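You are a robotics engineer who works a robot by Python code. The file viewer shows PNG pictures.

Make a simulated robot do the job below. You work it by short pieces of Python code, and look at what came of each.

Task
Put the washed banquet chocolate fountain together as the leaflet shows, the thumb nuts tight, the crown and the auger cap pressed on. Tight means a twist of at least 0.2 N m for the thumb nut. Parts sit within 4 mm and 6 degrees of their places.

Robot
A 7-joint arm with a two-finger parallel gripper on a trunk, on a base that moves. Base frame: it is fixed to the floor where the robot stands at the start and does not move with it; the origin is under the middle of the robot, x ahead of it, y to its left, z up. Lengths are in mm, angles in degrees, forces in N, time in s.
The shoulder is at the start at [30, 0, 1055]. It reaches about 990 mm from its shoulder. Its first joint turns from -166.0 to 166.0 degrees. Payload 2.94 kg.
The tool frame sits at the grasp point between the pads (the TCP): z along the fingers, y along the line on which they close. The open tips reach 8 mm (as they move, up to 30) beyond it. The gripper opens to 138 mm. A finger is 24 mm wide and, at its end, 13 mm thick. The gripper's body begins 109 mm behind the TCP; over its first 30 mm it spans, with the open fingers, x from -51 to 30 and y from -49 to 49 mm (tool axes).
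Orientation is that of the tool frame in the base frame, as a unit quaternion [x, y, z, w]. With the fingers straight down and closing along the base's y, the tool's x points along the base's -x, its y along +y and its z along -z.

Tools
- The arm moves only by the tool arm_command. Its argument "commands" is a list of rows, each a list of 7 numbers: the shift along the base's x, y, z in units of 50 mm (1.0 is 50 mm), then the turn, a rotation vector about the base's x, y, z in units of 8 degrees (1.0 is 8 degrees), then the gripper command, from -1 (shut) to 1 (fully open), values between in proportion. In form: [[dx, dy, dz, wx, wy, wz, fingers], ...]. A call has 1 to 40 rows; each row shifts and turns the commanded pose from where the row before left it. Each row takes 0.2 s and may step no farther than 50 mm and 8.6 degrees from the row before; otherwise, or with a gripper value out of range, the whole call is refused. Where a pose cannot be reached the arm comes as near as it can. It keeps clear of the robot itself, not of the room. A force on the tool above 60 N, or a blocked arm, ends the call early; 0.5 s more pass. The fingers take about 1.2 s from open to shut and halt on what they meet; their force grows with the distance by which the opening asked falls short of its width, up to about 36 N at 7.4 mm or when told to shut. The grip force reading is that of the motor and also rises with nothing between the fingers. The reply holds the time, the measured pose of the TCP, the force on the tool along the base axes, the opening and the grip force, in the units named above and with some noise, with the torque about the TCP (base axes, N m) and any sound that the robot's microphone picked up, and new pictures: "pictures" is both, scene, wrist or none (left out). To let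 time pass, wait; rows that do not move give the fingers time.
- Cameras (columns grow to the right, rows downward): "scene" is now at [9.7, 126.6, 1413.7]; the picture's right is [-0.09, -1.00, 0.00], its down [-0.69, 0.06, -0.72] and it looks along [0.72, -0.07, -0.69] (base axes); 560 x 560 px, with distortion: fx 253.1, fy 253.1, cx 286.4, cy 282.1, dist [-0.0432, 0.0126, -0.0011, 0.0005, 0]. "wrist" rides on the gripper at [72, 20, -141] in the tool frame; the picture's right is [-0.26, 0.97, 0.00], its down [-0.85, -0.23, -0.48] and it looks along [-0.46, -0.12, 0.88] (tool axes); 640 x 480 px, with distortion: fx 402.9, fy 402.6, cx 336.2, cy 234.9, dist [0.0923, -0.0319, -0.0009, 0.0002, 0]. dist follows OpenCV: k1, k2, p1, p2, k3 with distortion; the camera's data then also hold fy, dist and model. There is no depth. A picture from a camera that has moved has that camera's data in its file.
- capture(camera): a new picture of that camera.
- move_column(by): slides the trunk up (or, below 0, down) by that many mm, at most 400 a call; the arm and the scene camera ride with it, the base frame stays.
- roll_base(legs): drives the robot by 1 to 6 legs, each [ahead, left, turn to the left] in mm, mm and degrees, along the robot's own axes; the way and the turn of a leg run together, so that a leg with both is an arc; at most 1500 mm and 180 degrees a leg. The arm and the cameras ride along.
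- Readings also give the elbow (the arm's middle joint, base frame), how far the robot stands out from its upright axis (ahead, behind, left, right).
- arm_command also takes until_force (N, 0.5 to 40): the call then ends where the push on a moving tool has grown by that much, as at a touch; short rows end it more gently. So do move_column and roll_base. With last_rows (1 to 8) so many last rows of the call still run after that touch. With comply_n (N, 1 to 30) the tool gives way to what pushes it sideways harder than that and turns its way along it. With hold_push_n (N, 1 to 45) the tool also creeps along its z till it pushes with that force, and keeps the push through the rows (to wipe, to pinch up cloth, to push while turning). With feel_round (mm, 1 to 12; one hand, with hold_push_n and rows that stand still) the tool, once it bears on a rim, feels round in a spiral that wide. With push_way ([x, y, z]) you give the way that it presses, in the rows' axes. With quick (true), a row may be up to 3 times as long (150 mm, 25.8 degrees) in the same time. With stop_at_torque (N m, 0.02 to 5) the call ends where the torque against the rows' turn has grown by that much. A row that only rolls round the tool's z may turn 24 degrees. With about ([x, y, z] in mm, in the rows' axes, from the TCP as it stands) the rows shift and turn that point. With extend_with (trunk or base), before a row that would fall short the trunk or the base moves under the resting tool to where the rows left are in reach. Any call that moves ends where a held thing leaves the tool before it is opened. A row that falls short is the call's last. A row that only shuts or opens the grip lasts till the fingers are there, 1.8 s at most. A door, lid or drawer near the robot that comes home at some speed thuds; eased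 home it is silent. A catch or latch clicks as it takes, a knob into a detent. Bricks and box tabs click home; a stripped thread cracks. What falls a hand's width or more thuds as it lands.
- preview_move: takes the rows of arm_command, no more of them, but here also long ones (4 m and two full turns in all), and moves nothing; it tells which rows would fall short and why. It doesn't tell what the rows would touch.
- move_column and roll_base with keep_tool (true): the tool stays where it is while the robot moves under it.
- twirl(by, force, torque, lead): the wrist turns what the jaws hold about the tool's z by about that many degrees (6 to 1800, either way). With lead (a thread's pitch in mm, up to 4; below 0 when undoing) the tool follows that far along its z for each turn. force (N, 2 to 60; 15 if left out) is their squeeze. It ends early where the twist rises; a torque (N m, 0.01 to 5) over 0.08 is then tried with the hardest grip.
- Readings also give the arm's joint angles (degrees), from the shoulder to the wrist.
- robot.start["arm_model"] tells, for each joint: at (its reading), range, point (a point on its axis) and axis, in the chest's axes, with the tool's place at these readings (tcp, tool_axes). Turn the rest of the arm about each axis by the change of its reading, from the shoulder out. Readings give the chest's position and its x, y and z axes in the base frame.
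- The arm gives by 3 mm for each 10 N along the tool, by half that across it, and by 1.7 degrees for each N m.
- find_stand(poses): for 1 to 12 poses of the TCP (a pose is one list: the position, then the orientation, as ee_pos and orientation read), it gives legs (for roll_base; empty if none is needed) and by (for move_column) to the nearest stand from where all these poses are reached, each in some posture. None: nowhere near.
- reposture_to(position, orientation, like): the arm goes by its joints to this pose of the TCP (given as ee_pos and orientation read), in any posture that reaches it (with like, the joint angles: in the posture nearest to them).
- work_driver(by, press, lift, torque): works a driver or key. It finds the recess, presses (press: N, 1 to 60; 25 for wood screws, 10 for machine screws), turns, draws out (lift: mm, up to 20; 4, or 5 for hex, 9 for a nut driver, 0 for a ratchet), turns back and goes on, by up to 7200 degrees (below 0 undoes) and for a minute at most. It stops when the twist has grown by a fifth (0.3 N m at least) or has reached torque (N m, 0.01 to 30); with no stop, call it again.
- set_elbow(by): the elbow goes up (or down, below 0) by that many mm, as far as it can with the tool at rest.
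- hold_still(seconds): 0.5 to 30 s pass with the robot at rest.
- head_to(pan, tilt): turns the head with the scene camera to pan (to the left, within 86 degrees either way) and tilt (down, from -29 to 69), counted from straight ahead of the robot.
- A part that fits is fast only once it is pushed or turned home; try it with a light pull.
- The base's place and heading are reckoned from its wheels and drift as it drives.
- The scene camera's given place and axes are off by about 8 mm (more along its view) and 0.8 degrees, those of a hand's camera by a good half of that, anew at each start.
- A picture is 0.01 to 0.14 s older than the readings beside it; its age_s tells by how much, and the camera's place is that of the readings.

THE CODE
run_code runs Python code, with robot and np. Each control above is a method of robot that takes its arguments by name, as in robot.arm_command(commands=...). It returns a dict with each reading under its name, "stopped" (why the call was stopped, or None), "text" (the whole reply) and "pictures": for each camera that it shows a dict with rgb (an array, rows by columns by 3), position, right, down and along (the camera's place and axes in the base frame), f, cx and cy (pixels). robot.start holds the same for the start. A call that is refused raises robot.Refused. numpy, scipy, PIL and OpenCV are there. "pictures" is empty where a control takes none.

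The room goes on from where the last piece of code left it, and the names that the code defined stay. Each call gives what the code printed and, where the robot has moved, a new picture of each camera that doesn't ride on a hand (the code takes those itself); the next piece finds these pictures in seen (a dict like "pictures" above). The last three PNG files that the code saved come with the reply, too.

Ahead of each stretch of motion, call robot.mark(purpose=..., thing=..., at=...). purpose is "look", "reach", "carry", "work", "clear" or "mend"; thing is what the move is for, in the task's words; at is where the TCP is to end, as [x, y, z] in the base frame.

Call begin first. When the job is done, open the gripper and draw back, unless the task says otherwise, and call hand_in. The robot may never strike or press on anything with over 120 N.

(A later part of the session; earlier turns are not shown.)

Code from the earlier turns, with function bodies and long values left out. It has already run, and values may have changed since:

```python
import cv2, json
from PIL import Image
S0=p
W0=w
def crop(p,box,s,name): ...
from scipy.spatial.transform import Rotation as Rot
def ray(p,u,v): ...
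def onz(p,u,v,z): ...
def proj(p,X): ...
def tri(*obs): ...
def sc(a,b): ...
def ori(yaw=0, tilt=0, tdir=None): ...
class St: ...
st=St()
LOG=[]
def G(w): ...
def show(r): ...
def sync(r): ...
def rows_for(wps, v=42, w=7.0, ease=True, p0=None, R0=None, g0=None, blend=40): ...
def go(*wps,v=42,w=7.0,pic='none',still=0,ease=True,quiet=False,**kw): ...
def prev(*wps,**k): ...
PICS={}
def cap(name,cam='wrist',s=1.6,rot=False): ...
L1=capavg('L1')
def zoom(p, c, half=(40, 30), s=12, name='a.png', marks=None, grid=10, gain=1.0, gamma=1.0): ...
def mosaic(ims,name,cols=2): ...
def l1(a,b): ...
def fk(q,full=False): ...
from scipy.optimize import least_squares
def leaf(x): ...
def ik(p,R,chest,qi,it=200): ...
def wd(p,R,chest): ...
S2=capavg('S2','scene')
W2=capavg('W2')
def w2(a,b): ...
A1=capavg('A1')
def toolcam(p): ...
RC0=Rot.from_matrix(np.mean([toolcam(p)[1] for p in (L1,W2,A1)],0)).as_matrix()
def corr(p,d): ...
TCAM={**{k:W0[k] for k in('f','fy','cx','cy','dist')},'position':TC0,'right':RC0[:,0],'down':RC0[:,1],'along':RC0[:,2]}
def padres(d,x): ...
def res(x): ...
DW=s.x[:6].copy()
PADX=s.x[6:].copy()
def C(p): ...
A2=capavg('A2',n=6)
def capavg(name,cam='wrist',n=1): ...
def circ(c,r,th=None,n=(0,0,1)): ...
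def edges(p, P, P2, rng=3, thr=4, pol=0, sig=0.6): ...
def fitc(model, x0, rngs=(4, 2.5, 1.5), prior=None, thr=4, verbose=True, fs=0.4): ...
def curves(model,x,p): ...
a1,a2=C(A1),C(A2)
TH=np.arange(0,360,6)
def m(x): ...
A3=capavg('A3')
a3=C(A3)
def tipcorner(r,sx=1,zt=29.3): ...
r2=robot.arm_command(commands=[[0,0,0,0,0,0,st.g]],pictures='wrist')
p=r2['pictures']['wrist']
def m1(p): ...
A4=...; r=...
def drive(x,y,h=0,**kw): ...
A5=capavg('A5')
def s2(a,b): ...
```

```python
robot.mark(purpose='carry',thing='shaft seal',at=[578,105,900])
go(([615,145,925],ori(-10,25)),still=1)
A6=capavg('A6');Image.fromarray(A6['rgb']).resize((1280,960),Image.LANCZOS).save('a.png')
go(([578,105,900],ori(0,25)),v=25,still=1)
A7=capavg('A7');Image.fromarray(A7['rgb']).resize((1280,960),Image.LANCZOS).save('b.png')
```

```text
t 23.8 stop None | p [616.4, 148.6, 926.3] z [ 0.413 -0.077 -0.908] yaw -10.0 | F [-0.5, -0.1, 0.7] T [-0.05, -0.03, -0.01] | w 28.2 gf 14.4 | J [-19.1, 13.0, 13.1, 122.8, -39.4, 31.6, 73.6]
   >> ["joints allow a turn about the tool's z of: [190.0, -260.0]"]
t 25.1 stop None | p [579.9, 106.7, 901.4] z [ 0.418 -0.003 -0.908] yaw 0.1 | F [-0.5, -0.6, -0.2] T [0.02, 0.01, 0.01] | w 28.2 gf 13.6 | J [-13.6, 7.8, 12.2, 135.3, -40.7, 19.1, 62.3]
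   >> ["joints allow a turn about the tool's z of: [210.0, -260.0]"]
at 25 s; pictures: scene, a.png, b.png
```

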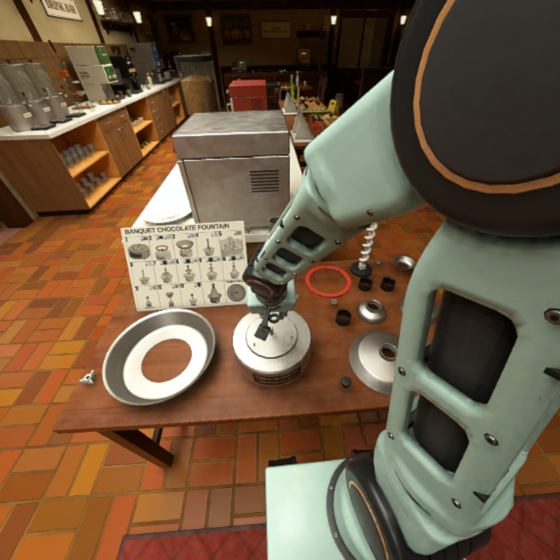

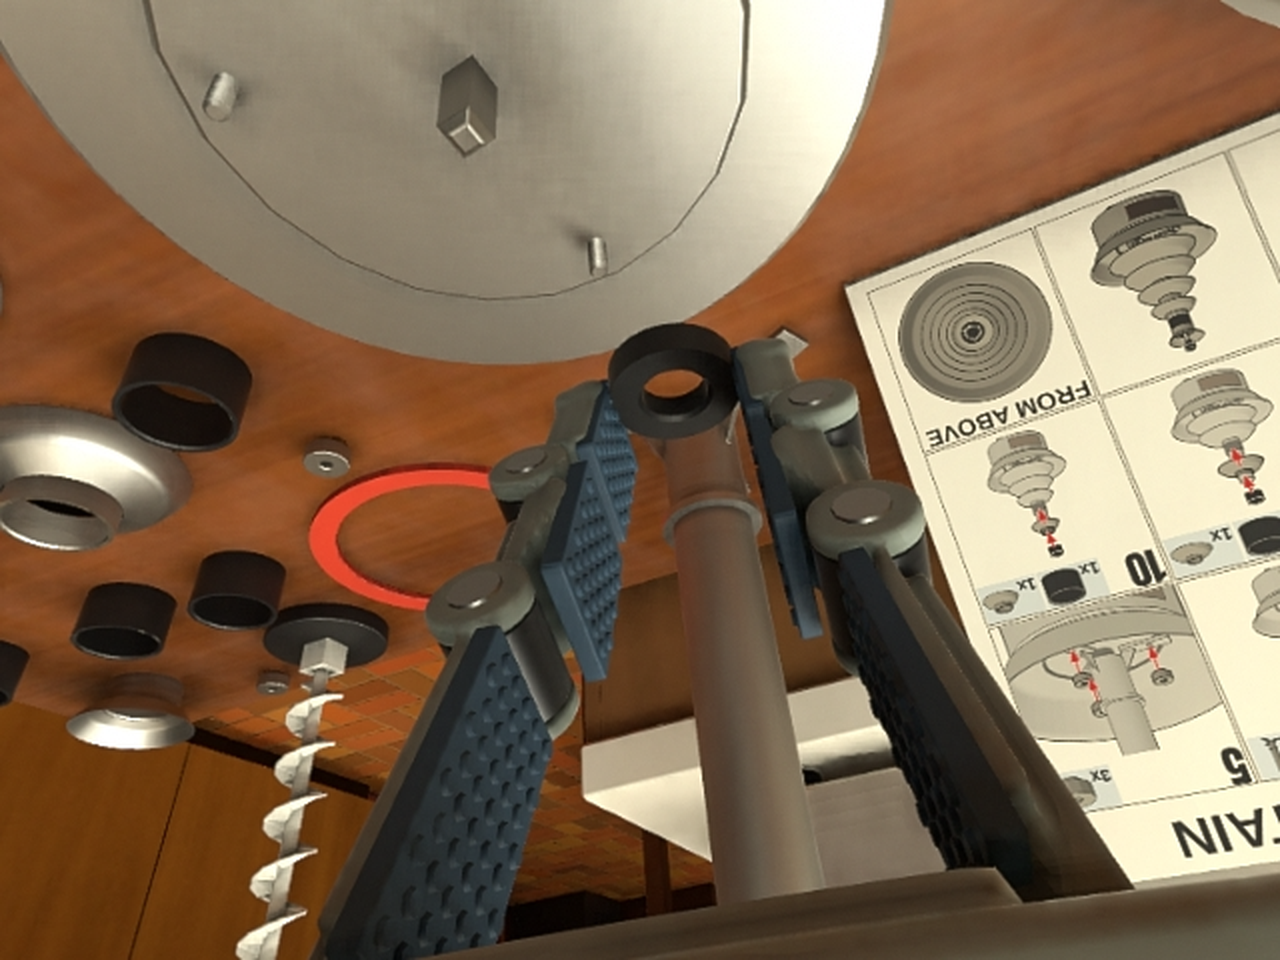

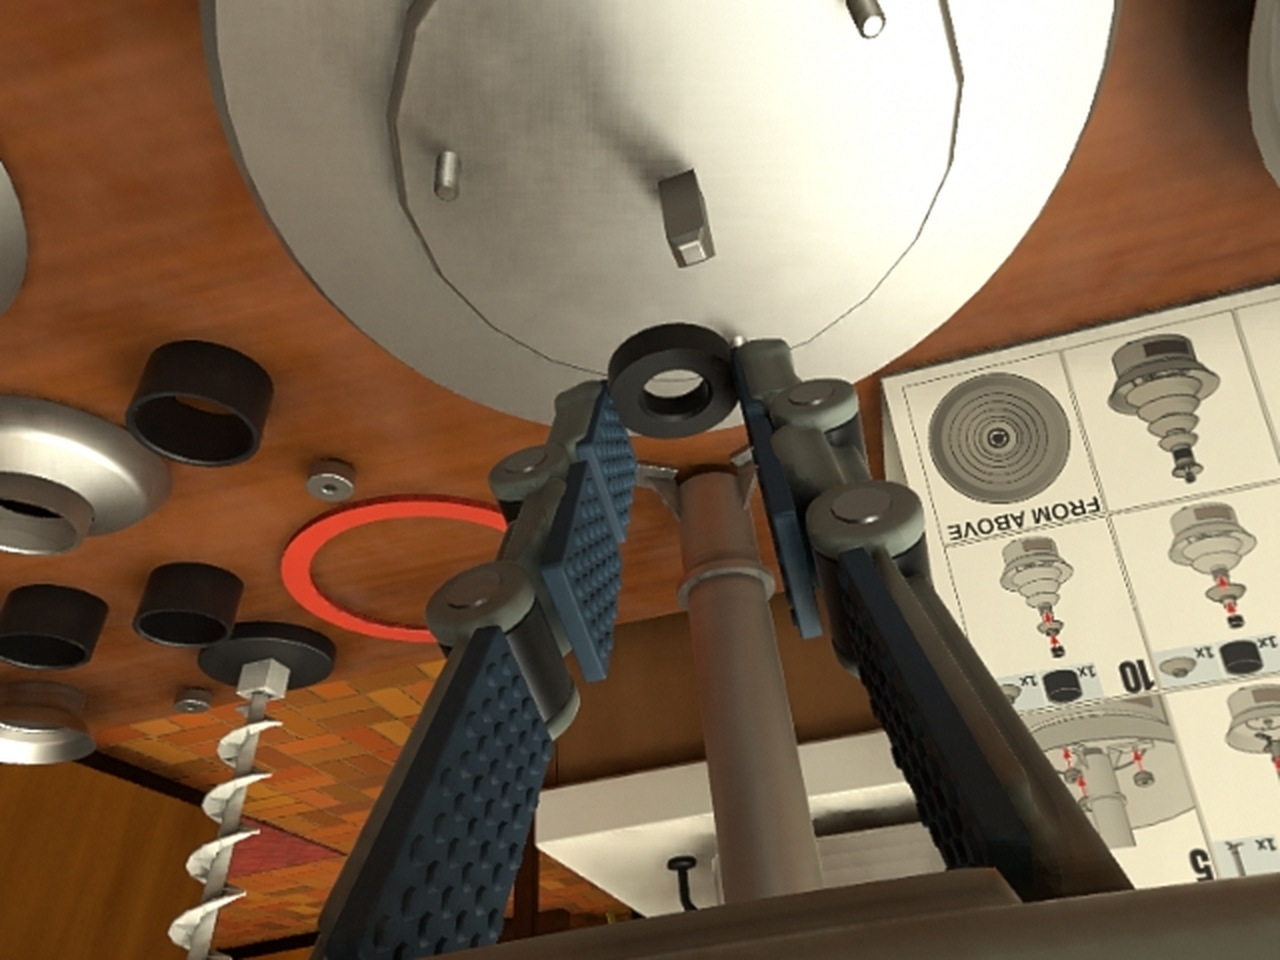

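```python
mosaic([zoom(A6,(234,54),(30,30),10,None),zoom(A7,(343,109),(30,30),10,None),zoom(A6,(110,48),(30,20),10,None),zoom(A7,(223,88),(30,20),10,None)],'a.png')
mosaic([zoom(A5,(75,74),(30,20),10,None),zoom(A6,(298,128),(30,20),10,None),zoom(A7,(433,14),(30,14),10,None),zoom(A7,(337,190),(38,34),8,None,gamma=.5)],'b.png')
```

```text
at 25 s; pictures: a.png, b.png
```

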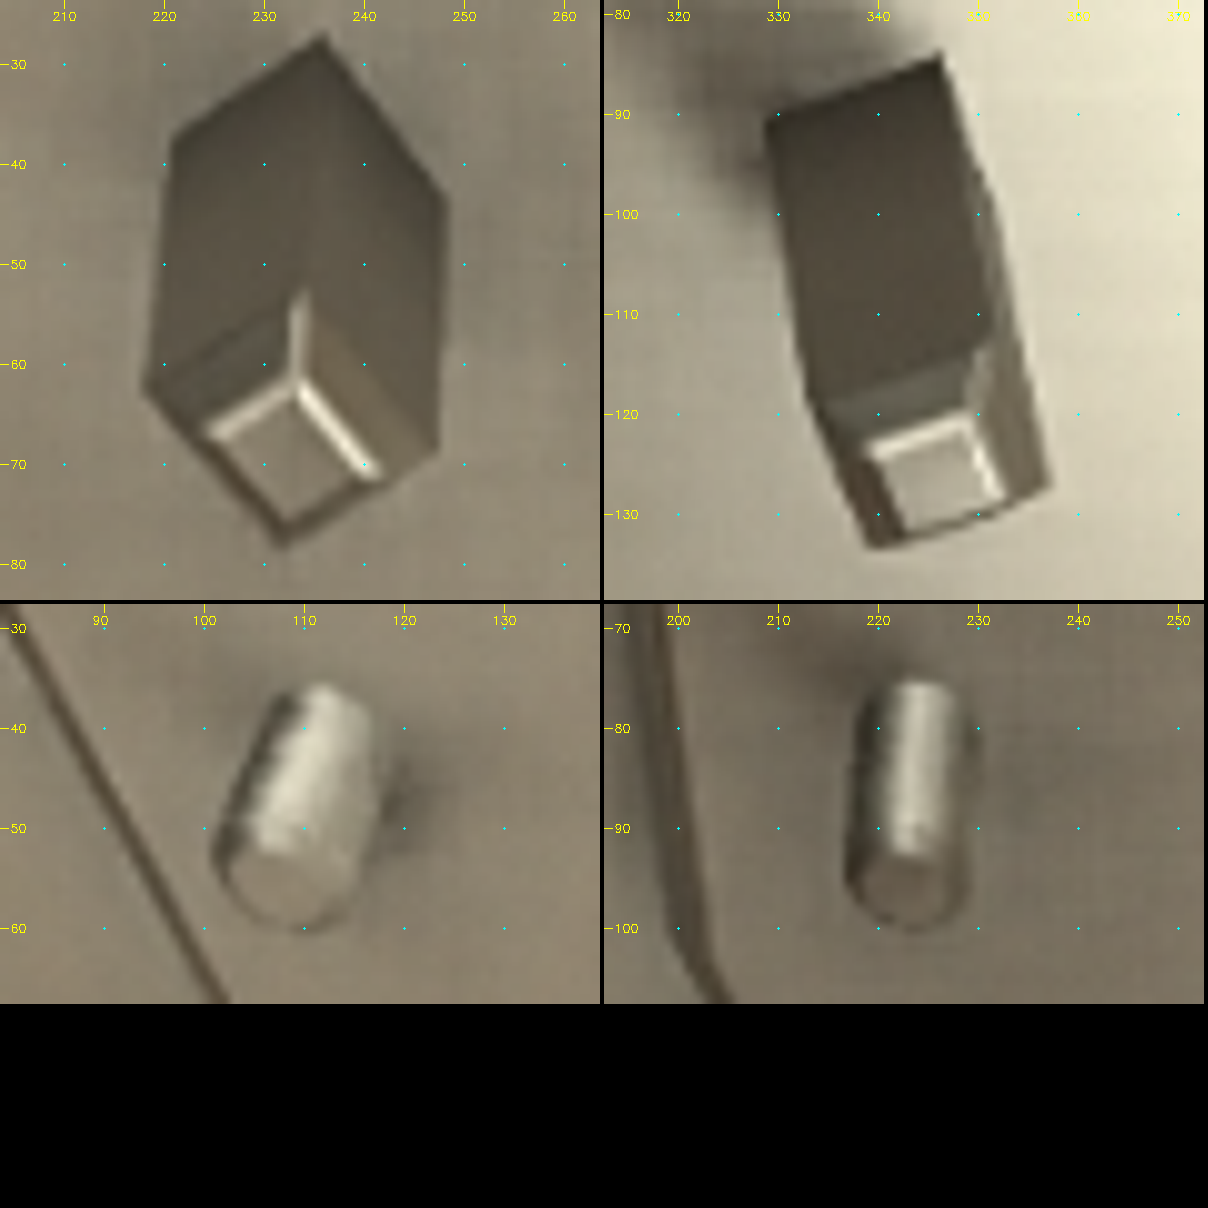

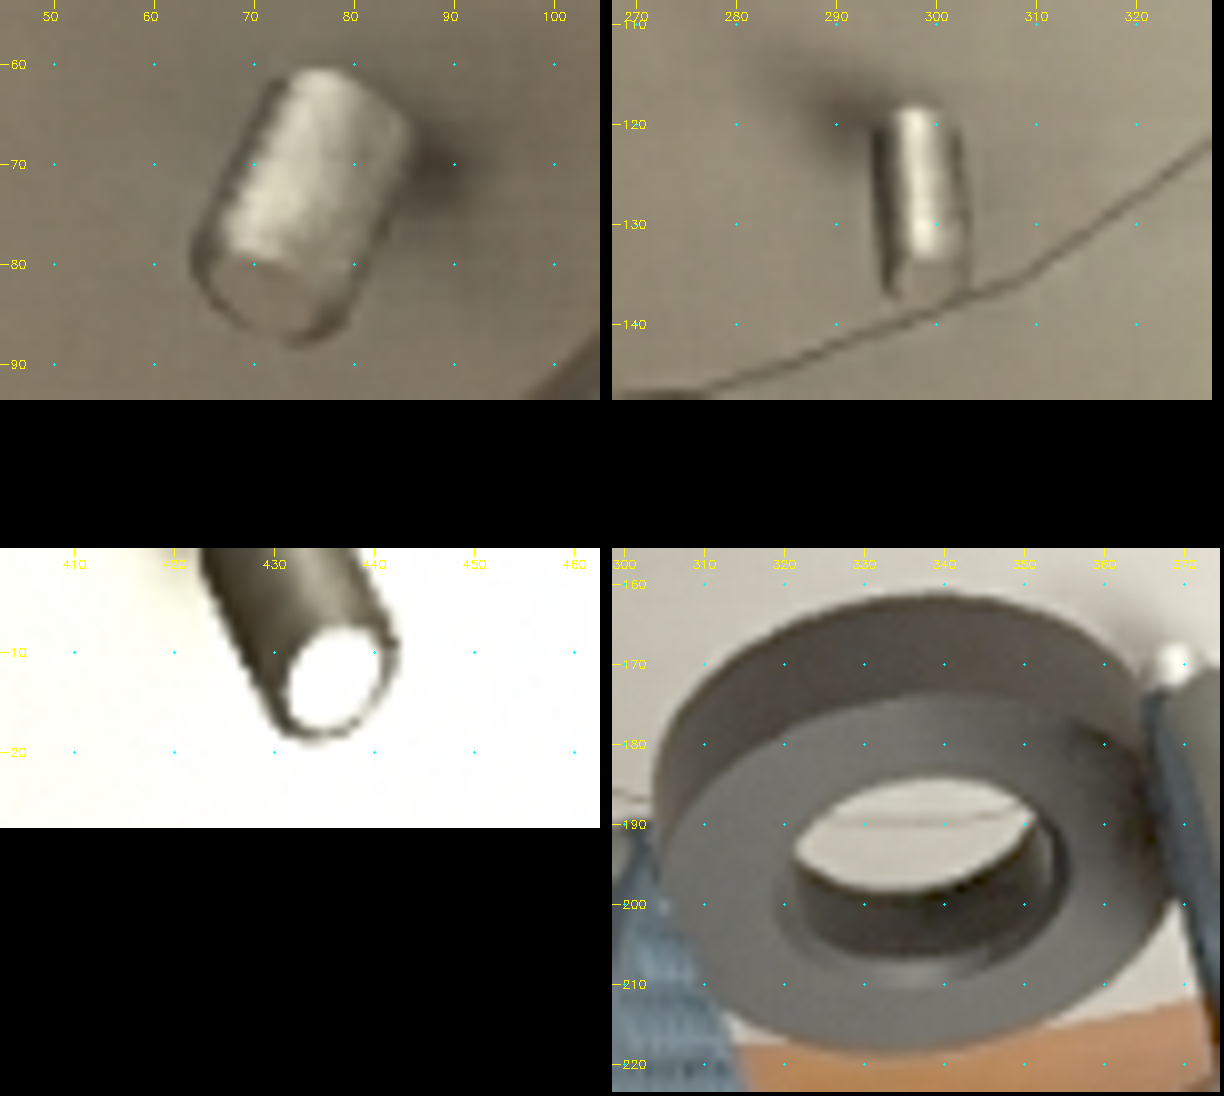

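```python
from scipy.sparse import lil_matrix
sift=cv2.SIFT_create(contrastThreshold=.015)
def fmask():
    m=np.full((480,640),255,np.uint8);m[425:]=0
    return m
def feats(p):
    if '_kp' not in p:
        g=cv2.cvtColor(p['rgb'],cv2.COLOR_RGB2GRAY);g2=cv2.resize(g,None,fx=2,fy=2,interpolation=cv2.INTER_CUBIC)
        k,d=sift.detectAndCompute(g2,cv2.resize(fmask(),None,fx=2,fy=2,interpolation=cv2.INTER_NEAREST))
        p['_kp']=(np.array([q.pt for q in k])-.25+.5)/2-.5;p['_de']=d
    return p['_kp'],p['_de']
def match(pa,pb,tol=.012):
    ka,da=feats(pa);kb,db=feats(pb);ms=cv2.BFMatcher().knnMatch(da,db,k=2);out=[];ca,cb=C(pa),C(pb);seen_=set()
    for m,n in ms:
        if m.distance>.72*n.distance: continue
        a,b=ka[m.queryIdx],kb[m.trainIdx]
        if np.linalg.norm(a-b)<2 or tuple(a.round()) in seen_: continue
        X,e=tri((ca,*a),(cb,*b));dd=np.linalg.norm(X-ca['position'])
        if e[0]<tol*dd and 100<dd<1500 and (X-ca['position'])@ca['along']>0 and X[2]>-50: out.append((a,b,X));seen_.add(tuple(a.round()))
    return out
PICS['W0']={**W0,'ee':np.array(robot.start['ee_pos']),'q':[0,1,0,0]}
STAND={'W0':0,'L1':0,'W2':1,'A1':1,'A2':1,'A3':1,'A4':1,'A5':2,'A6':2,'A7':2}
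MC={}
def getm(a,b):
    if (a,b) not in MC: MC[a,b]=match(PICS[a],PICS[b])
    return MC[a,b]
for a,b in [('W0','L1'),('A1','A2'),('A2','A3'),('A1','A3'),('A1','A4'),('L1','A4'),('A5','A6'),('A6','A7'),('A5','A7'),('L1','A6'),('L1','A7'),('W0','A7'),('A4','A7'),('A4','A6')]: print(a,b,len(getm(a,b)))
for q in (A4,A5,A6,A7): print(toolcam(q)[0].round(1))
a5,a6,a7=C(A5),C(A6),C(A7)
print('shaft top',tri((a6,232.8,68.7),(a7,345.8,126)))
print('base c1',tri((a6,235.8,27),(a7,346.3,83.7)),tri((a6,220.8,37.5),(a7,328.6,90.3)))
print('stud R',tri((a6,108,55.8),(a7,223,96.3)),'far',tri((a5,71.3,83.3),(a6,299.3,135.6)))
```

```text
W0 L1 77
A1 A2 196
A2 A3 261
A1 A3 143
A1 A4 98
L1 A4 165
A5 A6 290
A6 A7 326
A5 A7 139
L1 A6 175
L1 A7 174
W0 A7 33
A4 A7 21
A4 A6 20
[  72.1   19.1 -141.5]
[  70.3   21.5 -141.4]
[  73.7   20.7 -140.6]
[  73.3   19.8 -141.3]
shaft top (array([583.2, 115.6, 830.7]), [0.3, 0.3])
base c1 (array([577.6, 120.1, 804.1]), [0.2, 0.2]) (array([578.7, 110. , 803.9]), [0.1, 0.1])
stud R (array([558. ,  60.1, 817.3]), [0.4, 0.4]) far (array([642.5, 121.6, 820.2]), [0.7, 0.7])
at 25 s; pictures: none, as the robot has not moved
```

```python
def und(p,uv):
    K=np.array([[p['f'],0,p['cx']],[0,p['fy'],p['cy']],[0,0,1]])
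    n=cv2.undistortPointsIter(np.array(uv,float).reshape(-1,1,2),K,np.array(p['dist'],float),None,None,(3,50,1e-9))[:,0]
    n=np.c_[n,np.ones(len(n))];return n/np.linalg.norm(n,axis=1)[:,None]
TCN=np.array([72.2,20.3,-140.8])
def fused(p):
    # average of camera-reported place and the place derived from ee_pos
    R=Rot.from_matrix(np.stack([p['right'],p['down'],p['along']],1)).as_matrix();Rt=R@RC0.T
    q=dict(p);q['right'],q['down'],q['along']=R.T;q['position']=(p['position']+p['ee']+Rt@TCN)/2 if 'ee' in p else p['position']
    return q
ADJ={}
def BA(names,pairs,refstand,free_mount=True,sp=.55,sr=.06,verbose=True):
    global DW,PADX
    stands=sorted({STAND[n] for n in names}-{refstand});F={n:fused(PICS[n]) for n in names}
    D=[]
    for a,b in pairs:
        m=getm(a,b)
        if len(m)>=6: D.append((a,b,und(PICS[a],[k[0] for k in m]),und(PICS[b],[k[1] for k in m]),np.array([k[2] for k in m])))
    def cams(x):
        d=x[:6] if free_mount else DW;out={}
        for i,n in enumerate(names):
            c=corr(F[n],d);v=x[14+6*i:20+6*i];R=Rot.from_rotvec(np.radians(v[3:])).as_matrix()@np.stack([c['right'],c['down'],c['along']],1);o=c['position']+v[:3]
            if STAND[n]!=refstand:
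                k=14+6*len(names)+4*stands.index(STAND[n]);s=x[k:k+4];Rz=Rot.from_euler('z',s[3],degrees=True).as_matrix();c0=np.array([600,100,0])
                R=Rz@R;o=Rz@(o-c0)+c0+s[:3]
            out[n]=(o,R)
        return out
    def res(x):
        cm=cams(x);o=[]
        for a,b,na,nb,X in D:
            (oa,Ra),(ob,Rb)=cm[a],cm[b];da=na@Ra.T;db=nb@Rb.T;t=ob-oa
            e=(np.cross(da,db)@t)/np.sqrt((np.cross(t,da)**2).sum(1)+(np.cross(t,db)**2).sum(1))*403/.35
            o.append(np.sign(e)*np.sqrt(2*np.log1p(e*e/2))*min(1,np.sqrt(40/len(e))))
        v=x[14:14+6*len(names)].reshape(-1,6);o+=[(v[:,:3]/sp).ravel(),(v[:,3:]/sr).ravel(),(x[14+6*len(names):].reshape(-1,4)/[10,10,1,.6]).ravel()]
        o+=[padres(x[:6],x[6:14])/1.0,x[:3]/3,x[3:6]/.3]
        return np.concatenate(o)
    x0=np.concatenate([DW,PADX,np.zeros(6*len(names)+4*len(stands))])
    s=least_squares(res,x0,x_scale='jac',max_nfev=40);x=s.x
    if free_mount: DW=x[:6].copy();PADX=x[6:14].copy()
    for n,(o,R) in cams(x).items():
        q=dict(PICS[n]);q['position']=o;q['right'],q['down'],q['along']=R.T;ADJ[n]=q
    if verbose:
        sd=np.sqrt(np.diag(np.linalg.pinv(s.jac.T@s.jac)))
        print('mount',x[:6].round(2),'sd',sd[:6].round(2),'pad',x[6:14].round(1),'cost',round(s.cost,1),len(s.fun))
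        for i,n in enumerate(names): print('  ',n,x[14+6*i:20+6*i].round(2))
        print('stands',stands,x[14+6*len(names):].round(2))
def C(p): return corr(fused(p),DW)
BA(['W0','L1','A1','A2','A3','A4','A5','A6','A7'],list(MC.keys()),2)
a5,a6,a7=ADJ['A5'],ADJ['A6'],ADJ['A7']
print('shaft top',tri((a6,232.8,68.7),(a7,345.8,126),(ADJ['W0'],266,324)),tri((a6,232.8,68.7),(a7,345.8,126)))
print('base c1',tri((a6,235.8,27),(a7,346.3,83.7)),tri((a6,220.8,37.5),(a7,328.6,90.3)))
print('stud R',tri((a6,108,55.8),(a7,223,96.3)),'far',tri((a5,71.3,83.3),(a6,299.3,135.6)))
```

```text
mount [-2.74 -0.12 -2.65  0.1   0.18 -0.5 ] sd [0.28 0.51 0.88 0.11 0.09 0.07] pad [11.7 29.2  8.1 31.4 71.5  0.1  1.6  2.6] cost 422.0 2224
   W0 [-0.05  0.25  0.24  0.02 -0.02  0.03]
   L1 [ 0.05 -0.28 -0.22 -0.02  0.01 -0.02]
   A1 [ 0.1  -0.19  0.06 -0.05 -0.02  0.01]
   A2 [0.12 0.   0.31 0.   0.   0.01]
   A3 [ 0.02  0.01 -0.18 -0.01 -0.01  0.02]
   A4 [-0.25  0.16  0.03  0.02 -0.02 -0.03]
   A5 [-0.18  0.31  0.25  0.02 -0.01  0.01]
   A6 [ 0.01 -0.44 -0.2   0.01  0.06 -0.02]
   A7 [ 0.17  0.16 -0.29  0.    0.01  0.  ]
stands [0, 1] [-0.92 -6.73  0.09 -0.03  0.2  -5.    0.69 -0.04]
shaft top (array([582.9, 115.4, 829. ]), [1.1, 1.8, 2.5]) (array([581.7, 116.1, 833.3]), [0.0, 0.0])
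base c1 (array([576.1, 120.6, 807.1]), [0.1, 0.1]) (array([577.2, 110.7, 807. ]), [0.1, 0.1])
stud R (array([556.7,  61.6, 820.4]), [0.1, 0.1]) far (array([641.5, 121.7, 820.6]), [0.1, 0.1])
at 25 s; pictures: none, as the robot has not moved
```

```python
def toolpose(c):
    # tool pose implied by a corrected camera
    T=corr(TCAM,DW);Rc=np.stack([T['right'],T['down'],T['along']],1);Rt=np.stack([c['right'],c['down'],c['along']],1)@Rc.T
    return c['position']-Rt@T['position'],Rot.from_matrix(Rt)
TCAM['position']=TCN.copy()
BA(['W0','L1','A1','A2','A3','A4','A5','A6','A7'],list(MC.keys()),2,verbose=False);print(DW.round(2))
a5,a6,a7=ADJ['A5'],ADJ['A6'],ADJ['A7']
SH=tri((a6,232.8,68.7),(a7,345.8,126))[0];print(SH)
tp,tR=toolpose(a7);print(tp,st.p)
def m(x):
    n=(x[3],x[4],1);n=np.array(n)/np.linalg.norm(n)
    return [(a7,x[:3],14.85,np.r_[-50:50:5,120:245:5],n),(a7,x[:3]-7.8*n,14.85,np.r_[115:250:5],n)]
x=fitc(m,[tp[0]+5.5,tp[1],tp[2]-24.5,0,0],prior=lambda x:[(x[1]-tp[1])/.3,x[3]/.05,x[4]/.03],thr=2.5)
print(x[:3]-tp)
zoom(a7,(337,190),(45,40),10,'a.png',marks=curves(m,x,a7),gamma=.5);
SEAL=x[:3]-tp
```

```text
[-3.01 -0.8  -2.65  0.1   0.18 -0.5 ]
[581.3 116.1 832.6]
[579.35845652 106.51650565 901.04009202] [578. 105. 900.]
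fit [5.8473e+02 1.0638e+02 8.7578e+02 1.0000e-02 1.0000e-02] n [43, 27] med 0.08 rms 0.12
[  5.37189951  -0.13692044 -25.2601431 ]
at 25 s; pictures: a.png
```

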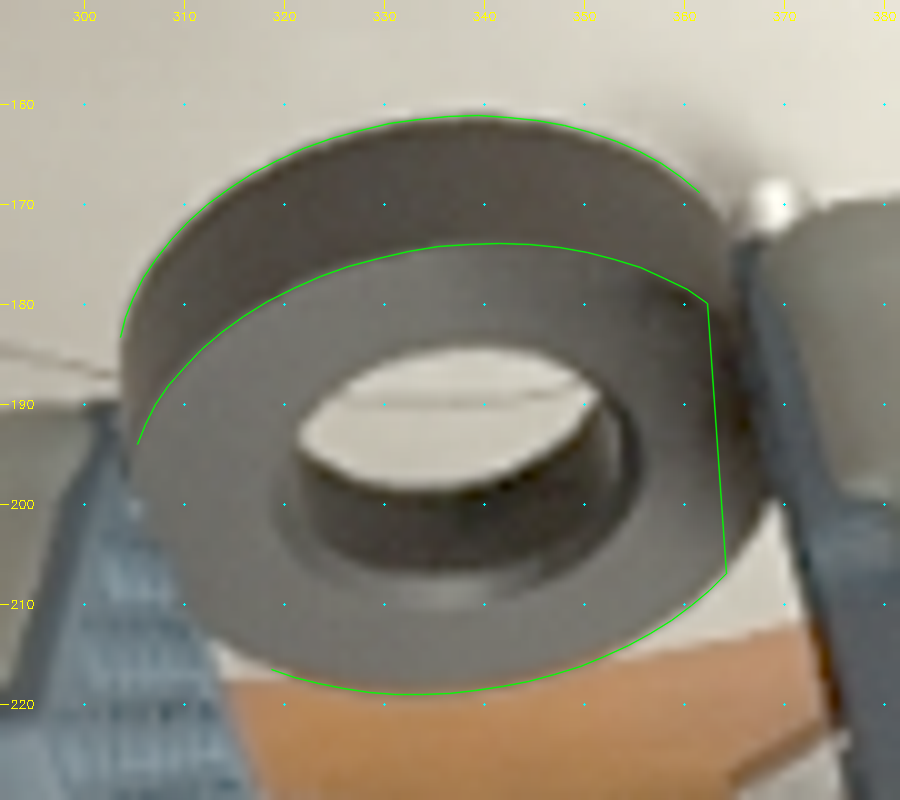

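```python
tgt=np.array([581.4,116.1,835.6+7.8])-SEAL
robot.mark(purpose='carry',thing='shaft seal',at=[float(tgt[0]),float(tgt[1]),840])
go((tgt,),v=15,still=2)
A8=capavg('A8');STAND['A8']=2
BA(['A5','A6','A7','A8'],[('A5','A6'),('A6','A7'),('A5','A7'),('A7','A8'),('A6','A8')],2,free_mount=False)
a8=ADJ['A8'];tp,tR=toolpose(a8);print(tp,st.p,tp+SEAL)
SH=tri((ADJ['A6'],232.8,68.7),(ADJ['A7'],345.8,126))[0];print(SH)
c1=tri((ADJ['A6'],235.8,27),(ADJ['A7'],346.3,83.7))[0];c2=tri((ADJ['A6'],220.8,37.5),(ADJ['A7'],328.6,90.3))[0]
zoom(a8,(337,175),(55,50),10,'a.png',marks=[proj(a8,[SH,c1,c2])],gamma=.5);
```

```text
t 26.5 stop None | p [577.9, 117.1, 868.5] z [ 0.424 -0.003 -0.906] yaw -0.2 | F [-0.3, 0.6, -0.2] T [-0.02, 0.01, -0.04] | w 28.2 gf 13.6 | J [-21.7, 12.5, 5.7, 136.7, -57.2, 14.8, 81.3]
   >> ['mean force: [0.3, -0.02, -0.07]', "joints allow a turn about the tool's z of: [210.0, -270.0]"]
mount [-2.8  -1.28 -2.4  -0.05  0.11 -0.42] sd [0.46 0.85 0.97 0.26 0.16 0.1 ] pad [11.7 29.1  8.1 31.3 71.2  0.   1.5  2.6] cost 124.8 1556
   A5 [-0.11  0.31  0.37  0.01 -0.02  0.01]
   A6 [ 0.09 -0.36 -0.18 -0.    0.03  0.  ]
   A7 [ 0.06  0.06 -0.22 -0.02  0.    0.02]
   A8 [-0.04 -0.01  0.03  0.   -0.01 -0.05]
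stands [] []
[577.01448233 117.01179628 868.96568853] [576.02810049 116.23692044 868.6601431 ] [582.38638184 116.87487584 843.70554543]
[581.8 115.8 831.9]
at 26 s; pictures: scene, a.png
```

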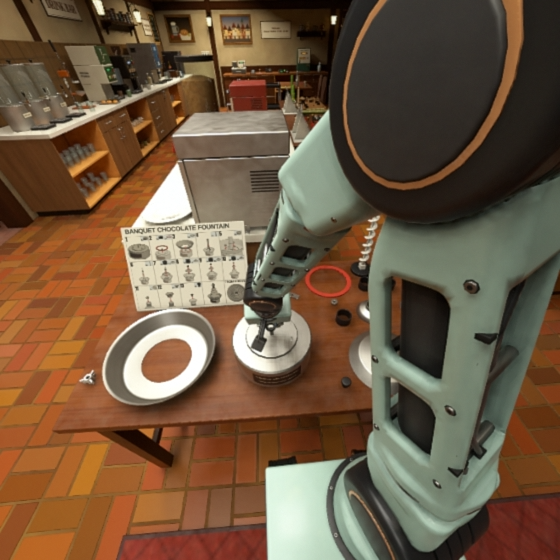

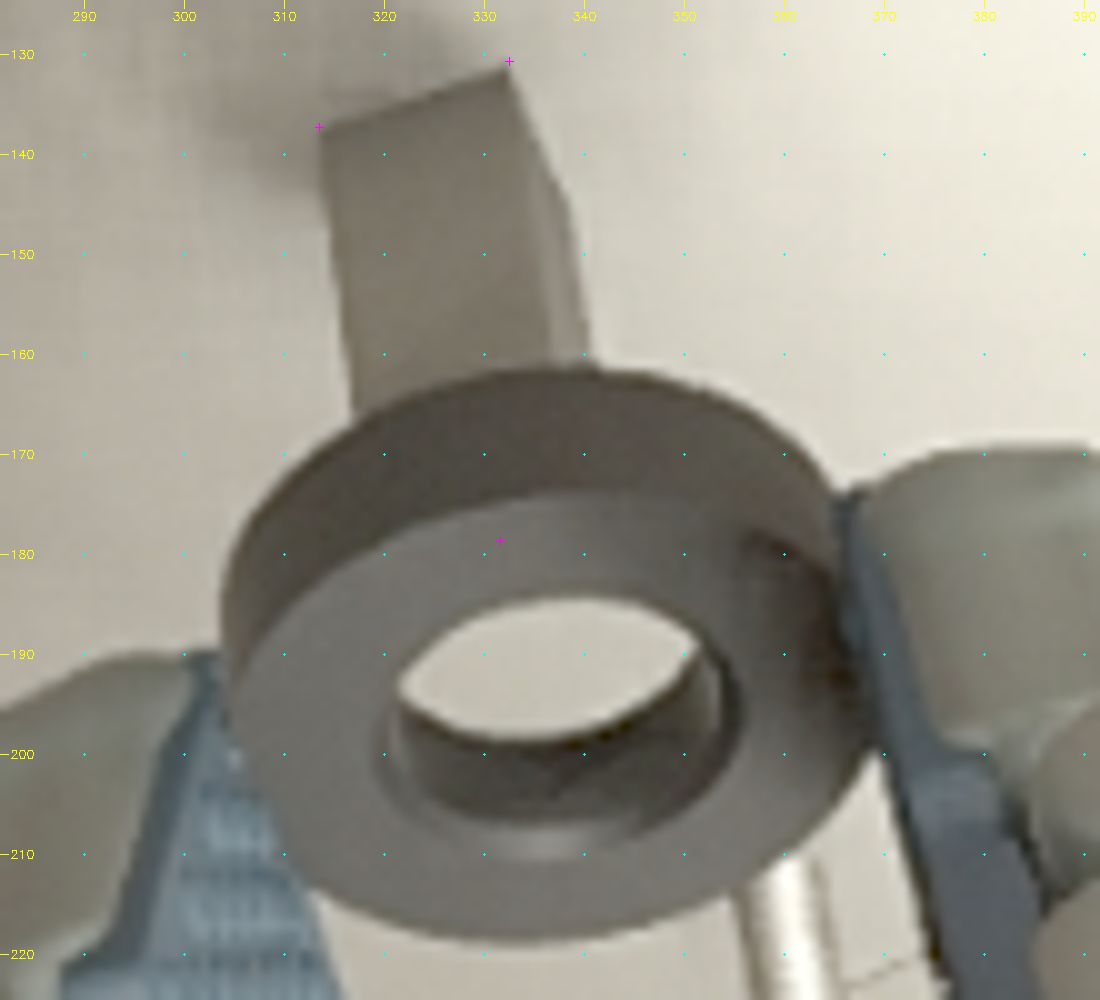

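```python
p0=st.p.copy()
r=go((p0+[-0.7,-1.0,-3],),(p0+[-0.7,-1.0,-32],),v=4,ease=False,until_force=5)
A9=capavg('A9');a9=C(A9);print(toolpose(a9)[0]+SEAL)
zoom(a9,(337,190),(75,60),8,'a.png',gamma=.6);
```

```text
t 27.8 stop stopped in row 4: the force on the tool changed by as much as was asked; the commanded pose now lies on the row's line, as far along as the tool got | p [575.6, 116.2, 863.9] z [ 0.424 -0.    -0.906] yaw -0.1 | F [-0.9, 0.0, -0.2] T [0.02, 0.04, 0.0] | w 28.2 gf 13.8 | J [-23.3, 13.2, 3.9, 137.2, -60.6, 13.8, 84.8]
   >> ["joints allow a turn about the tool's z of: [210.0, -270.0]", "stopped in row 4: the force on the tool changed by as much as was asked; the commanded pose now lies on the row's line, as far along as the tool got"]
[581.28463337 115.37223014 838.20586787]
at 28 s; pictures: scene, a.png
```

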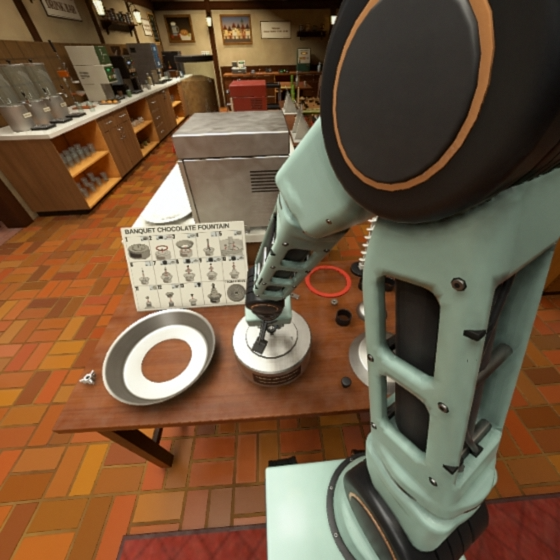

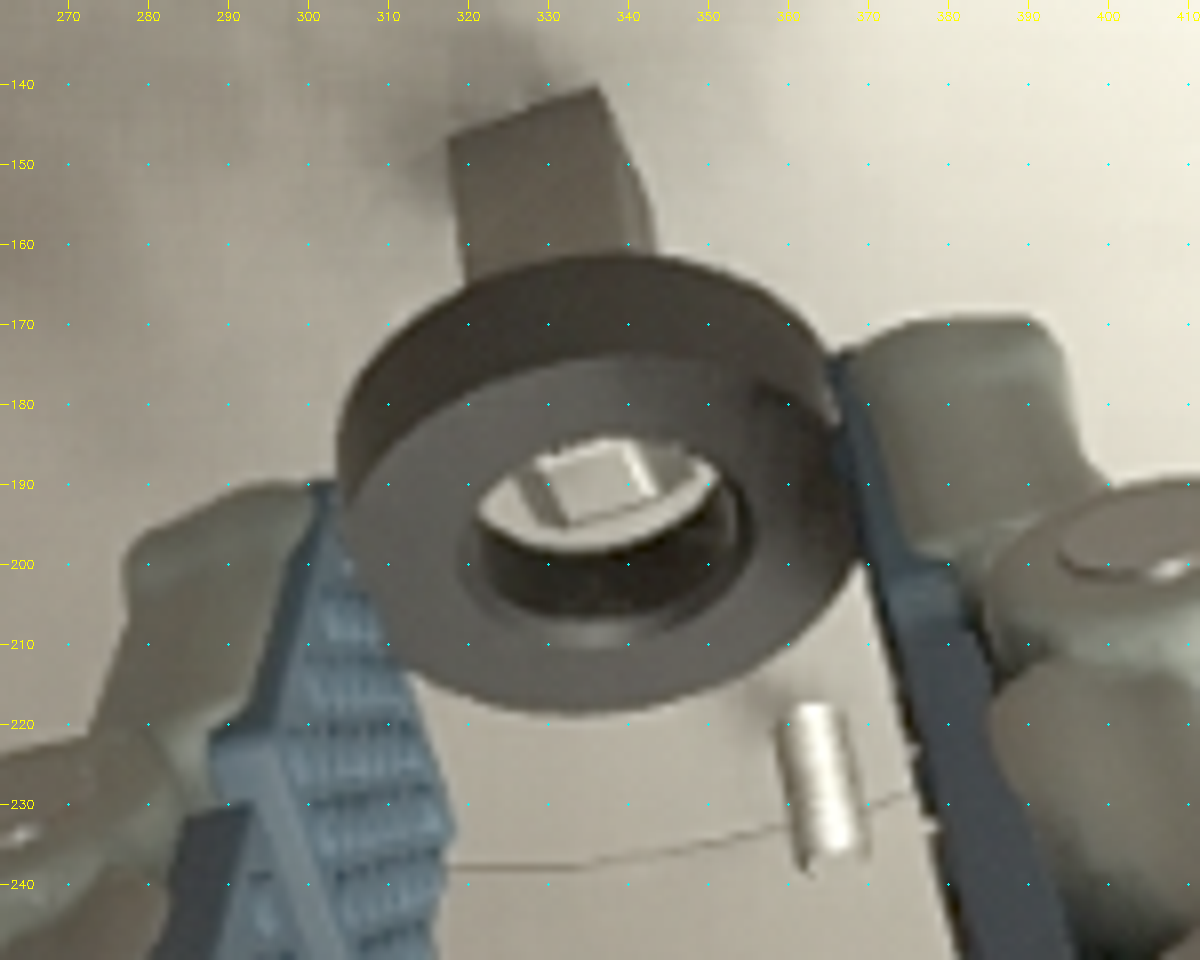

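```python
STAND['A9']=2
BA(['A5','A6','A7','A8','A9'],[('A5','A6'),('A6','A7'),('A5','A7'),('A7','A8'),('A6','A8'),('A8','A9'),('A7','A9'),('A6','A9')],2,free_mount=False,verbose=False)
a6,a7,a8,a9=[ADJ[k] for k in('A6','A7','A8','A9')]
print(tri((a6,232.8,68.7),(a7,345.8,126),(a9,336.1,189.8)))
c1=tri((a6,235.8,27),(a7,346.3,83.7),(a8,332.6,131.3),(a9,336.2,140));c2=tri((a6,220.8,37.5),(a7,328.6,90.3),(a8,313.4,137.7),(a9,317.3,146.5));print(c1,c2)
d=c1[0]-c2[0];print('side',np.linalg.norm(d),'yaw',np.degrees(np.arctan2(-d[0],d[1])),'centre',(c1[0]+c2[0])/2+np.array([d[1],-d[0],0])/2)
tp,tR=toolpose(a9)
def m(x):
    n=(x[3],x[4],1);n=np.array(n)/np.linalg.norm(n)
    return [(a9,x[:3],x[5],np.r_[-50:50:5,120:245:5],n),(a9,x[:3]-x[6]*n,x[5],np.r_[115:250:5],n),(a9,x[:3]-(x[6]-x[8])*n,x[7],np.r_[-50:50:5],n),(a9,x[:3]-x[8]*n,x[7],np.r_[125:235:5],n)]
x=fitc(m,[*(tp+SEAL),0,0,14.85,7.8,7.4,1],prior=lambda x:[(x[5]-14.85)/.02,x[3]/.05,x[4]/.03,(x[8]-1)/.3],thr=2.5);print(x[:3]-tp,np.degrees(x[3:5]))
print(LOG[-1]['text'])
```

```text
(array([581.5, 115.9, 832.8]), [0.2, 0.3, 0.3])
(array([576.1, 120.3, 806. ]), [0.1, 0.2, 0.1, 0.2]) (array([577.2, 110.3, 805.7]), [0.1, 0.2, 0.1, 0.2])
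side 10.064790112068906 yaw 6.277298489597683 centre [581.65 115.85 805.85]
fit [5.8170e+02 1.1582e+02 8.3814e+02 1.0000e-02 0.0000e+00 1.4850e+01
 7.8800e+00 7.5800e+00 9.7000e-01] n [41, 27, 20, 22] med 0.07 rms 0.13
[ 5.77901841e+00 -6.79654633e-03 -2.53781420e+01] [0.35427473 0.15091343]
time: 27.8
ee_pos: [575.6, 116.2, 863.9]
orientation: [0.001, 0.976, 0.0, 0.217]
contact_force: [-0.9, 0.0, -0.2]
torque: [0.02, 0.04, 0.0]
gripper_width: 28.2
grip_force: 13.8
joint angles: [-23.3, 13.2, 3.9, 137.2, -60.6, 13.8, 84.8]
elbow: [280.7, 18.1, 1394.8]
joints allow a turn about the tool's z of: [210.0, -270.0]
trunk travel left (down, up): [-274.0, 179.0]
robot x, y, heading: [146.4, -32.9, 0.4]
stands out: [453.0, 283.0, 283.0, 283.0]
chest position: [147.3, -30.7, 1053.0]
chest axes: [[1.0, 0.0061, 0.0], [-0.0061, 1.0, 0.0], [0.0, 0.0, 1.0]]
head pan, tilt: [-5.4, 43.5]
stopped in row 4: the force on the tool changed by as much as was asked; the commanded pose now lies on the row's line, as far along as the tool got
at 28 s; pictures: none, as the robot has not moved
```

```python
p0=st.p.copy()
r=go((p0+[0,0,-26],),v=2,ease=False,until_force=8)
A9=capavg('A9b');a9=C(A9);print(toolpose(a9)[0]+SEAL)
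zoom(a9,(337,190),(75,60),8,'a.png',gamma=.6);
```

```text
t 30.6 stop None | p [574.9, 114.8, 840.9] z [ 0.429  0.001 -0.903] yaw -0.2 | F [-1.5, 0.1, 7.2] T [0.06, -0.07, 0.03] | w 28.2 gf 13.8 | J [-31.5, 17.2, -5.0, 137.9, -77.8, 10.0, 103.2]
   >> ["joints allow a turn about the tool's z of: [220.0, -280.0]"]
[580.95049689 115.27752269 814.76247842]
at 31 s; pictures: scene, a.png
```

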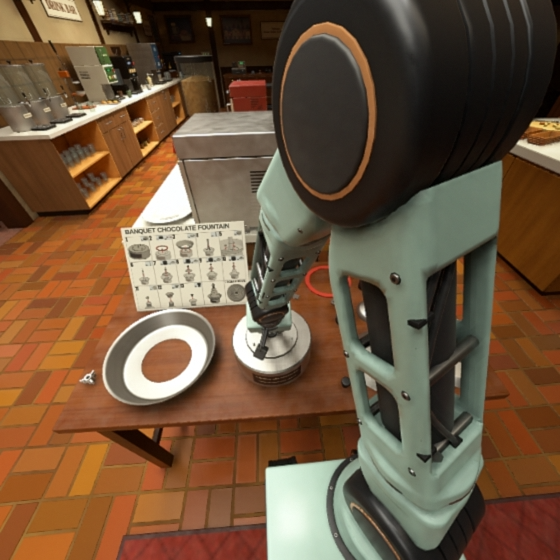

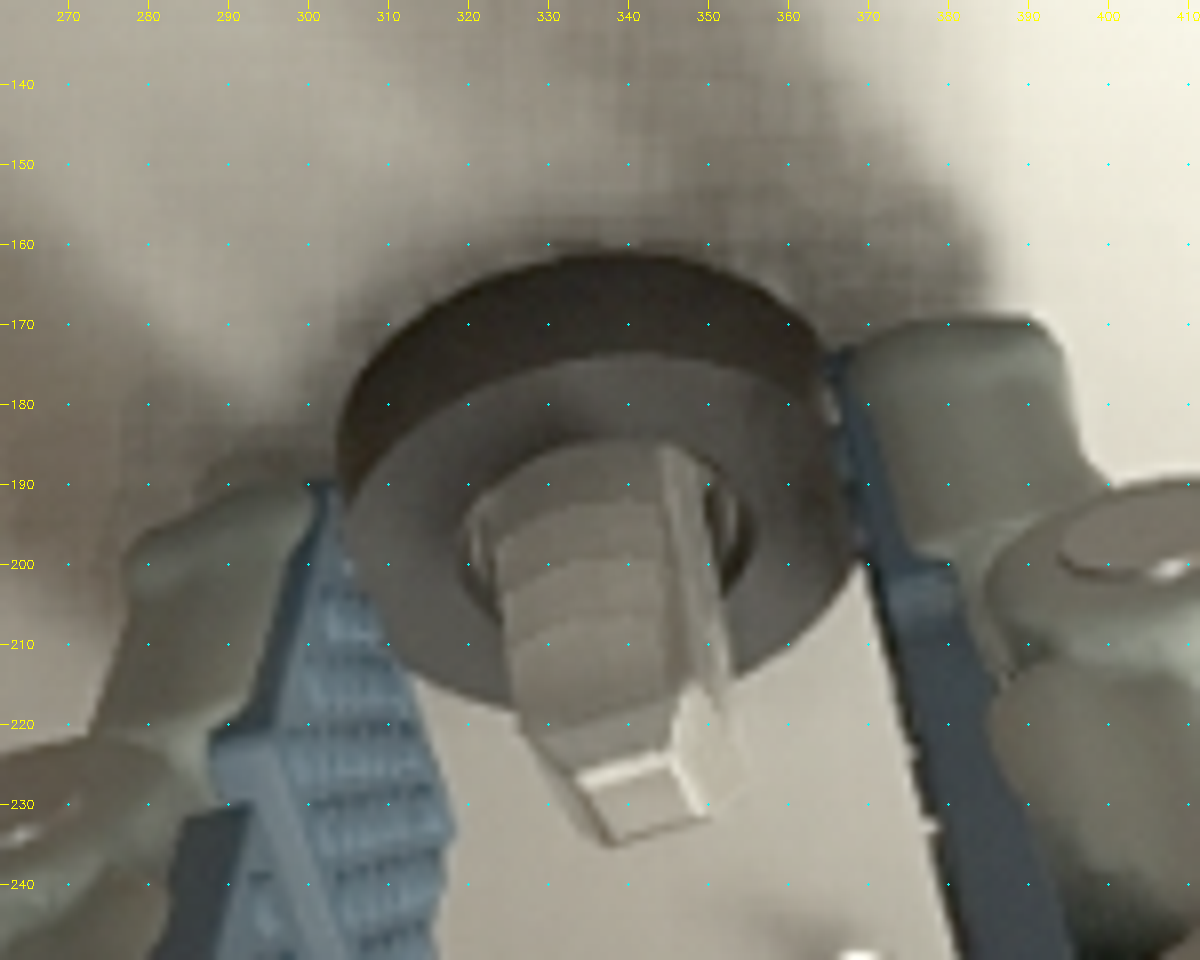

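```python
robot.mark(purpose='clear',thing='shaft seal',at=[575,116,900])
go((st.p+[0,0,1.5],None,40),ease=False,still=1)
go((st.p+[0,0,40],None,None),([600,100,915],ori(-5,20),None),v=30)
A10=capavg('A10');Image.fromarray(A10['rgb']).resize((1280,960),Image.LANCZOS).save('w.png')
a5,a6,a7=[ADJ[k] for k in('A5','A6','A7')]
print('ring pts',onz(a7,141,284,705),onz(a7,200,247,705),onz(a7,205,321,705))
def m(x):
    o=[]
    for p in (a5,a6,a7):
        o+=[(p,x[:3],x[3],np.r_[-60:-160:-4,-40:-60:-4]),(p,x[:3],x[4],np.r_[-110:-220:-4]),(p,[x[0],x[1],x[5]],x[3],np.r_[-170:-215:-4]),(p,[x[0],x[1],x[5]],x[4],np.r_[-30:-80:-4])]
    return o
x=fitc(m,[885,-112,705,87,72,701],rngs=(8,5,3,1.5));GK=x.copy()
mosaic([zoom(p,proj(p,x[:3])[0],(100,55),6,None,marks=[proj(p,circ(x[:3],x[3])),proj(p,circ(x[:3],x[4]))]) for p in(a5,a7)],'a.png',1)
```

```text
t 31.2 stop None | p [575.1, 114.3, 840.7] z [ 0.424 -0.007 -0.906] yaw -0.3 | F [-0.3, 0.3, 4.2] T [-0.04, 0.01, 0.0] | w 40.5 gf 0.0 | J [-30.3, 17.2, -3.5, 137.5, -74.3, 10.9, 99.6]
   >> ["joints allow a turn about the tool's z of: [220.0, -280.0]"]
t 32.5 stop None | p [599.8, 100.1, 914.7] z [ 0.336 -0.027 -0.941] yaw -4.7 | F [0.3, -0.5, 0.1] T [0.01, 0.02, 0.02] | w 40.5 gf 0.0 | J [-7.1, 10.1, 16.3, 127.3, -26.3, 27.7, 49.4]
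   >> ["joints allow a turn about the tool's z of: [130.0, -260.0]"]
ring pts [ 842.33854483 -196.61137525  705.        ] [796.98983217 -92.7682438  705.        ] [ 969.35216365 -175.86708841  705.        ]
fit [ 888.18 -116.73  698.77   87.69   79.03  705.09] n [16, 12, 12, 9, 17, 16, 12, 9, 18, 17, 12, 13] med 0.35 rms 0.61
at 33 s; pictures: scene, w.png, a.png
```

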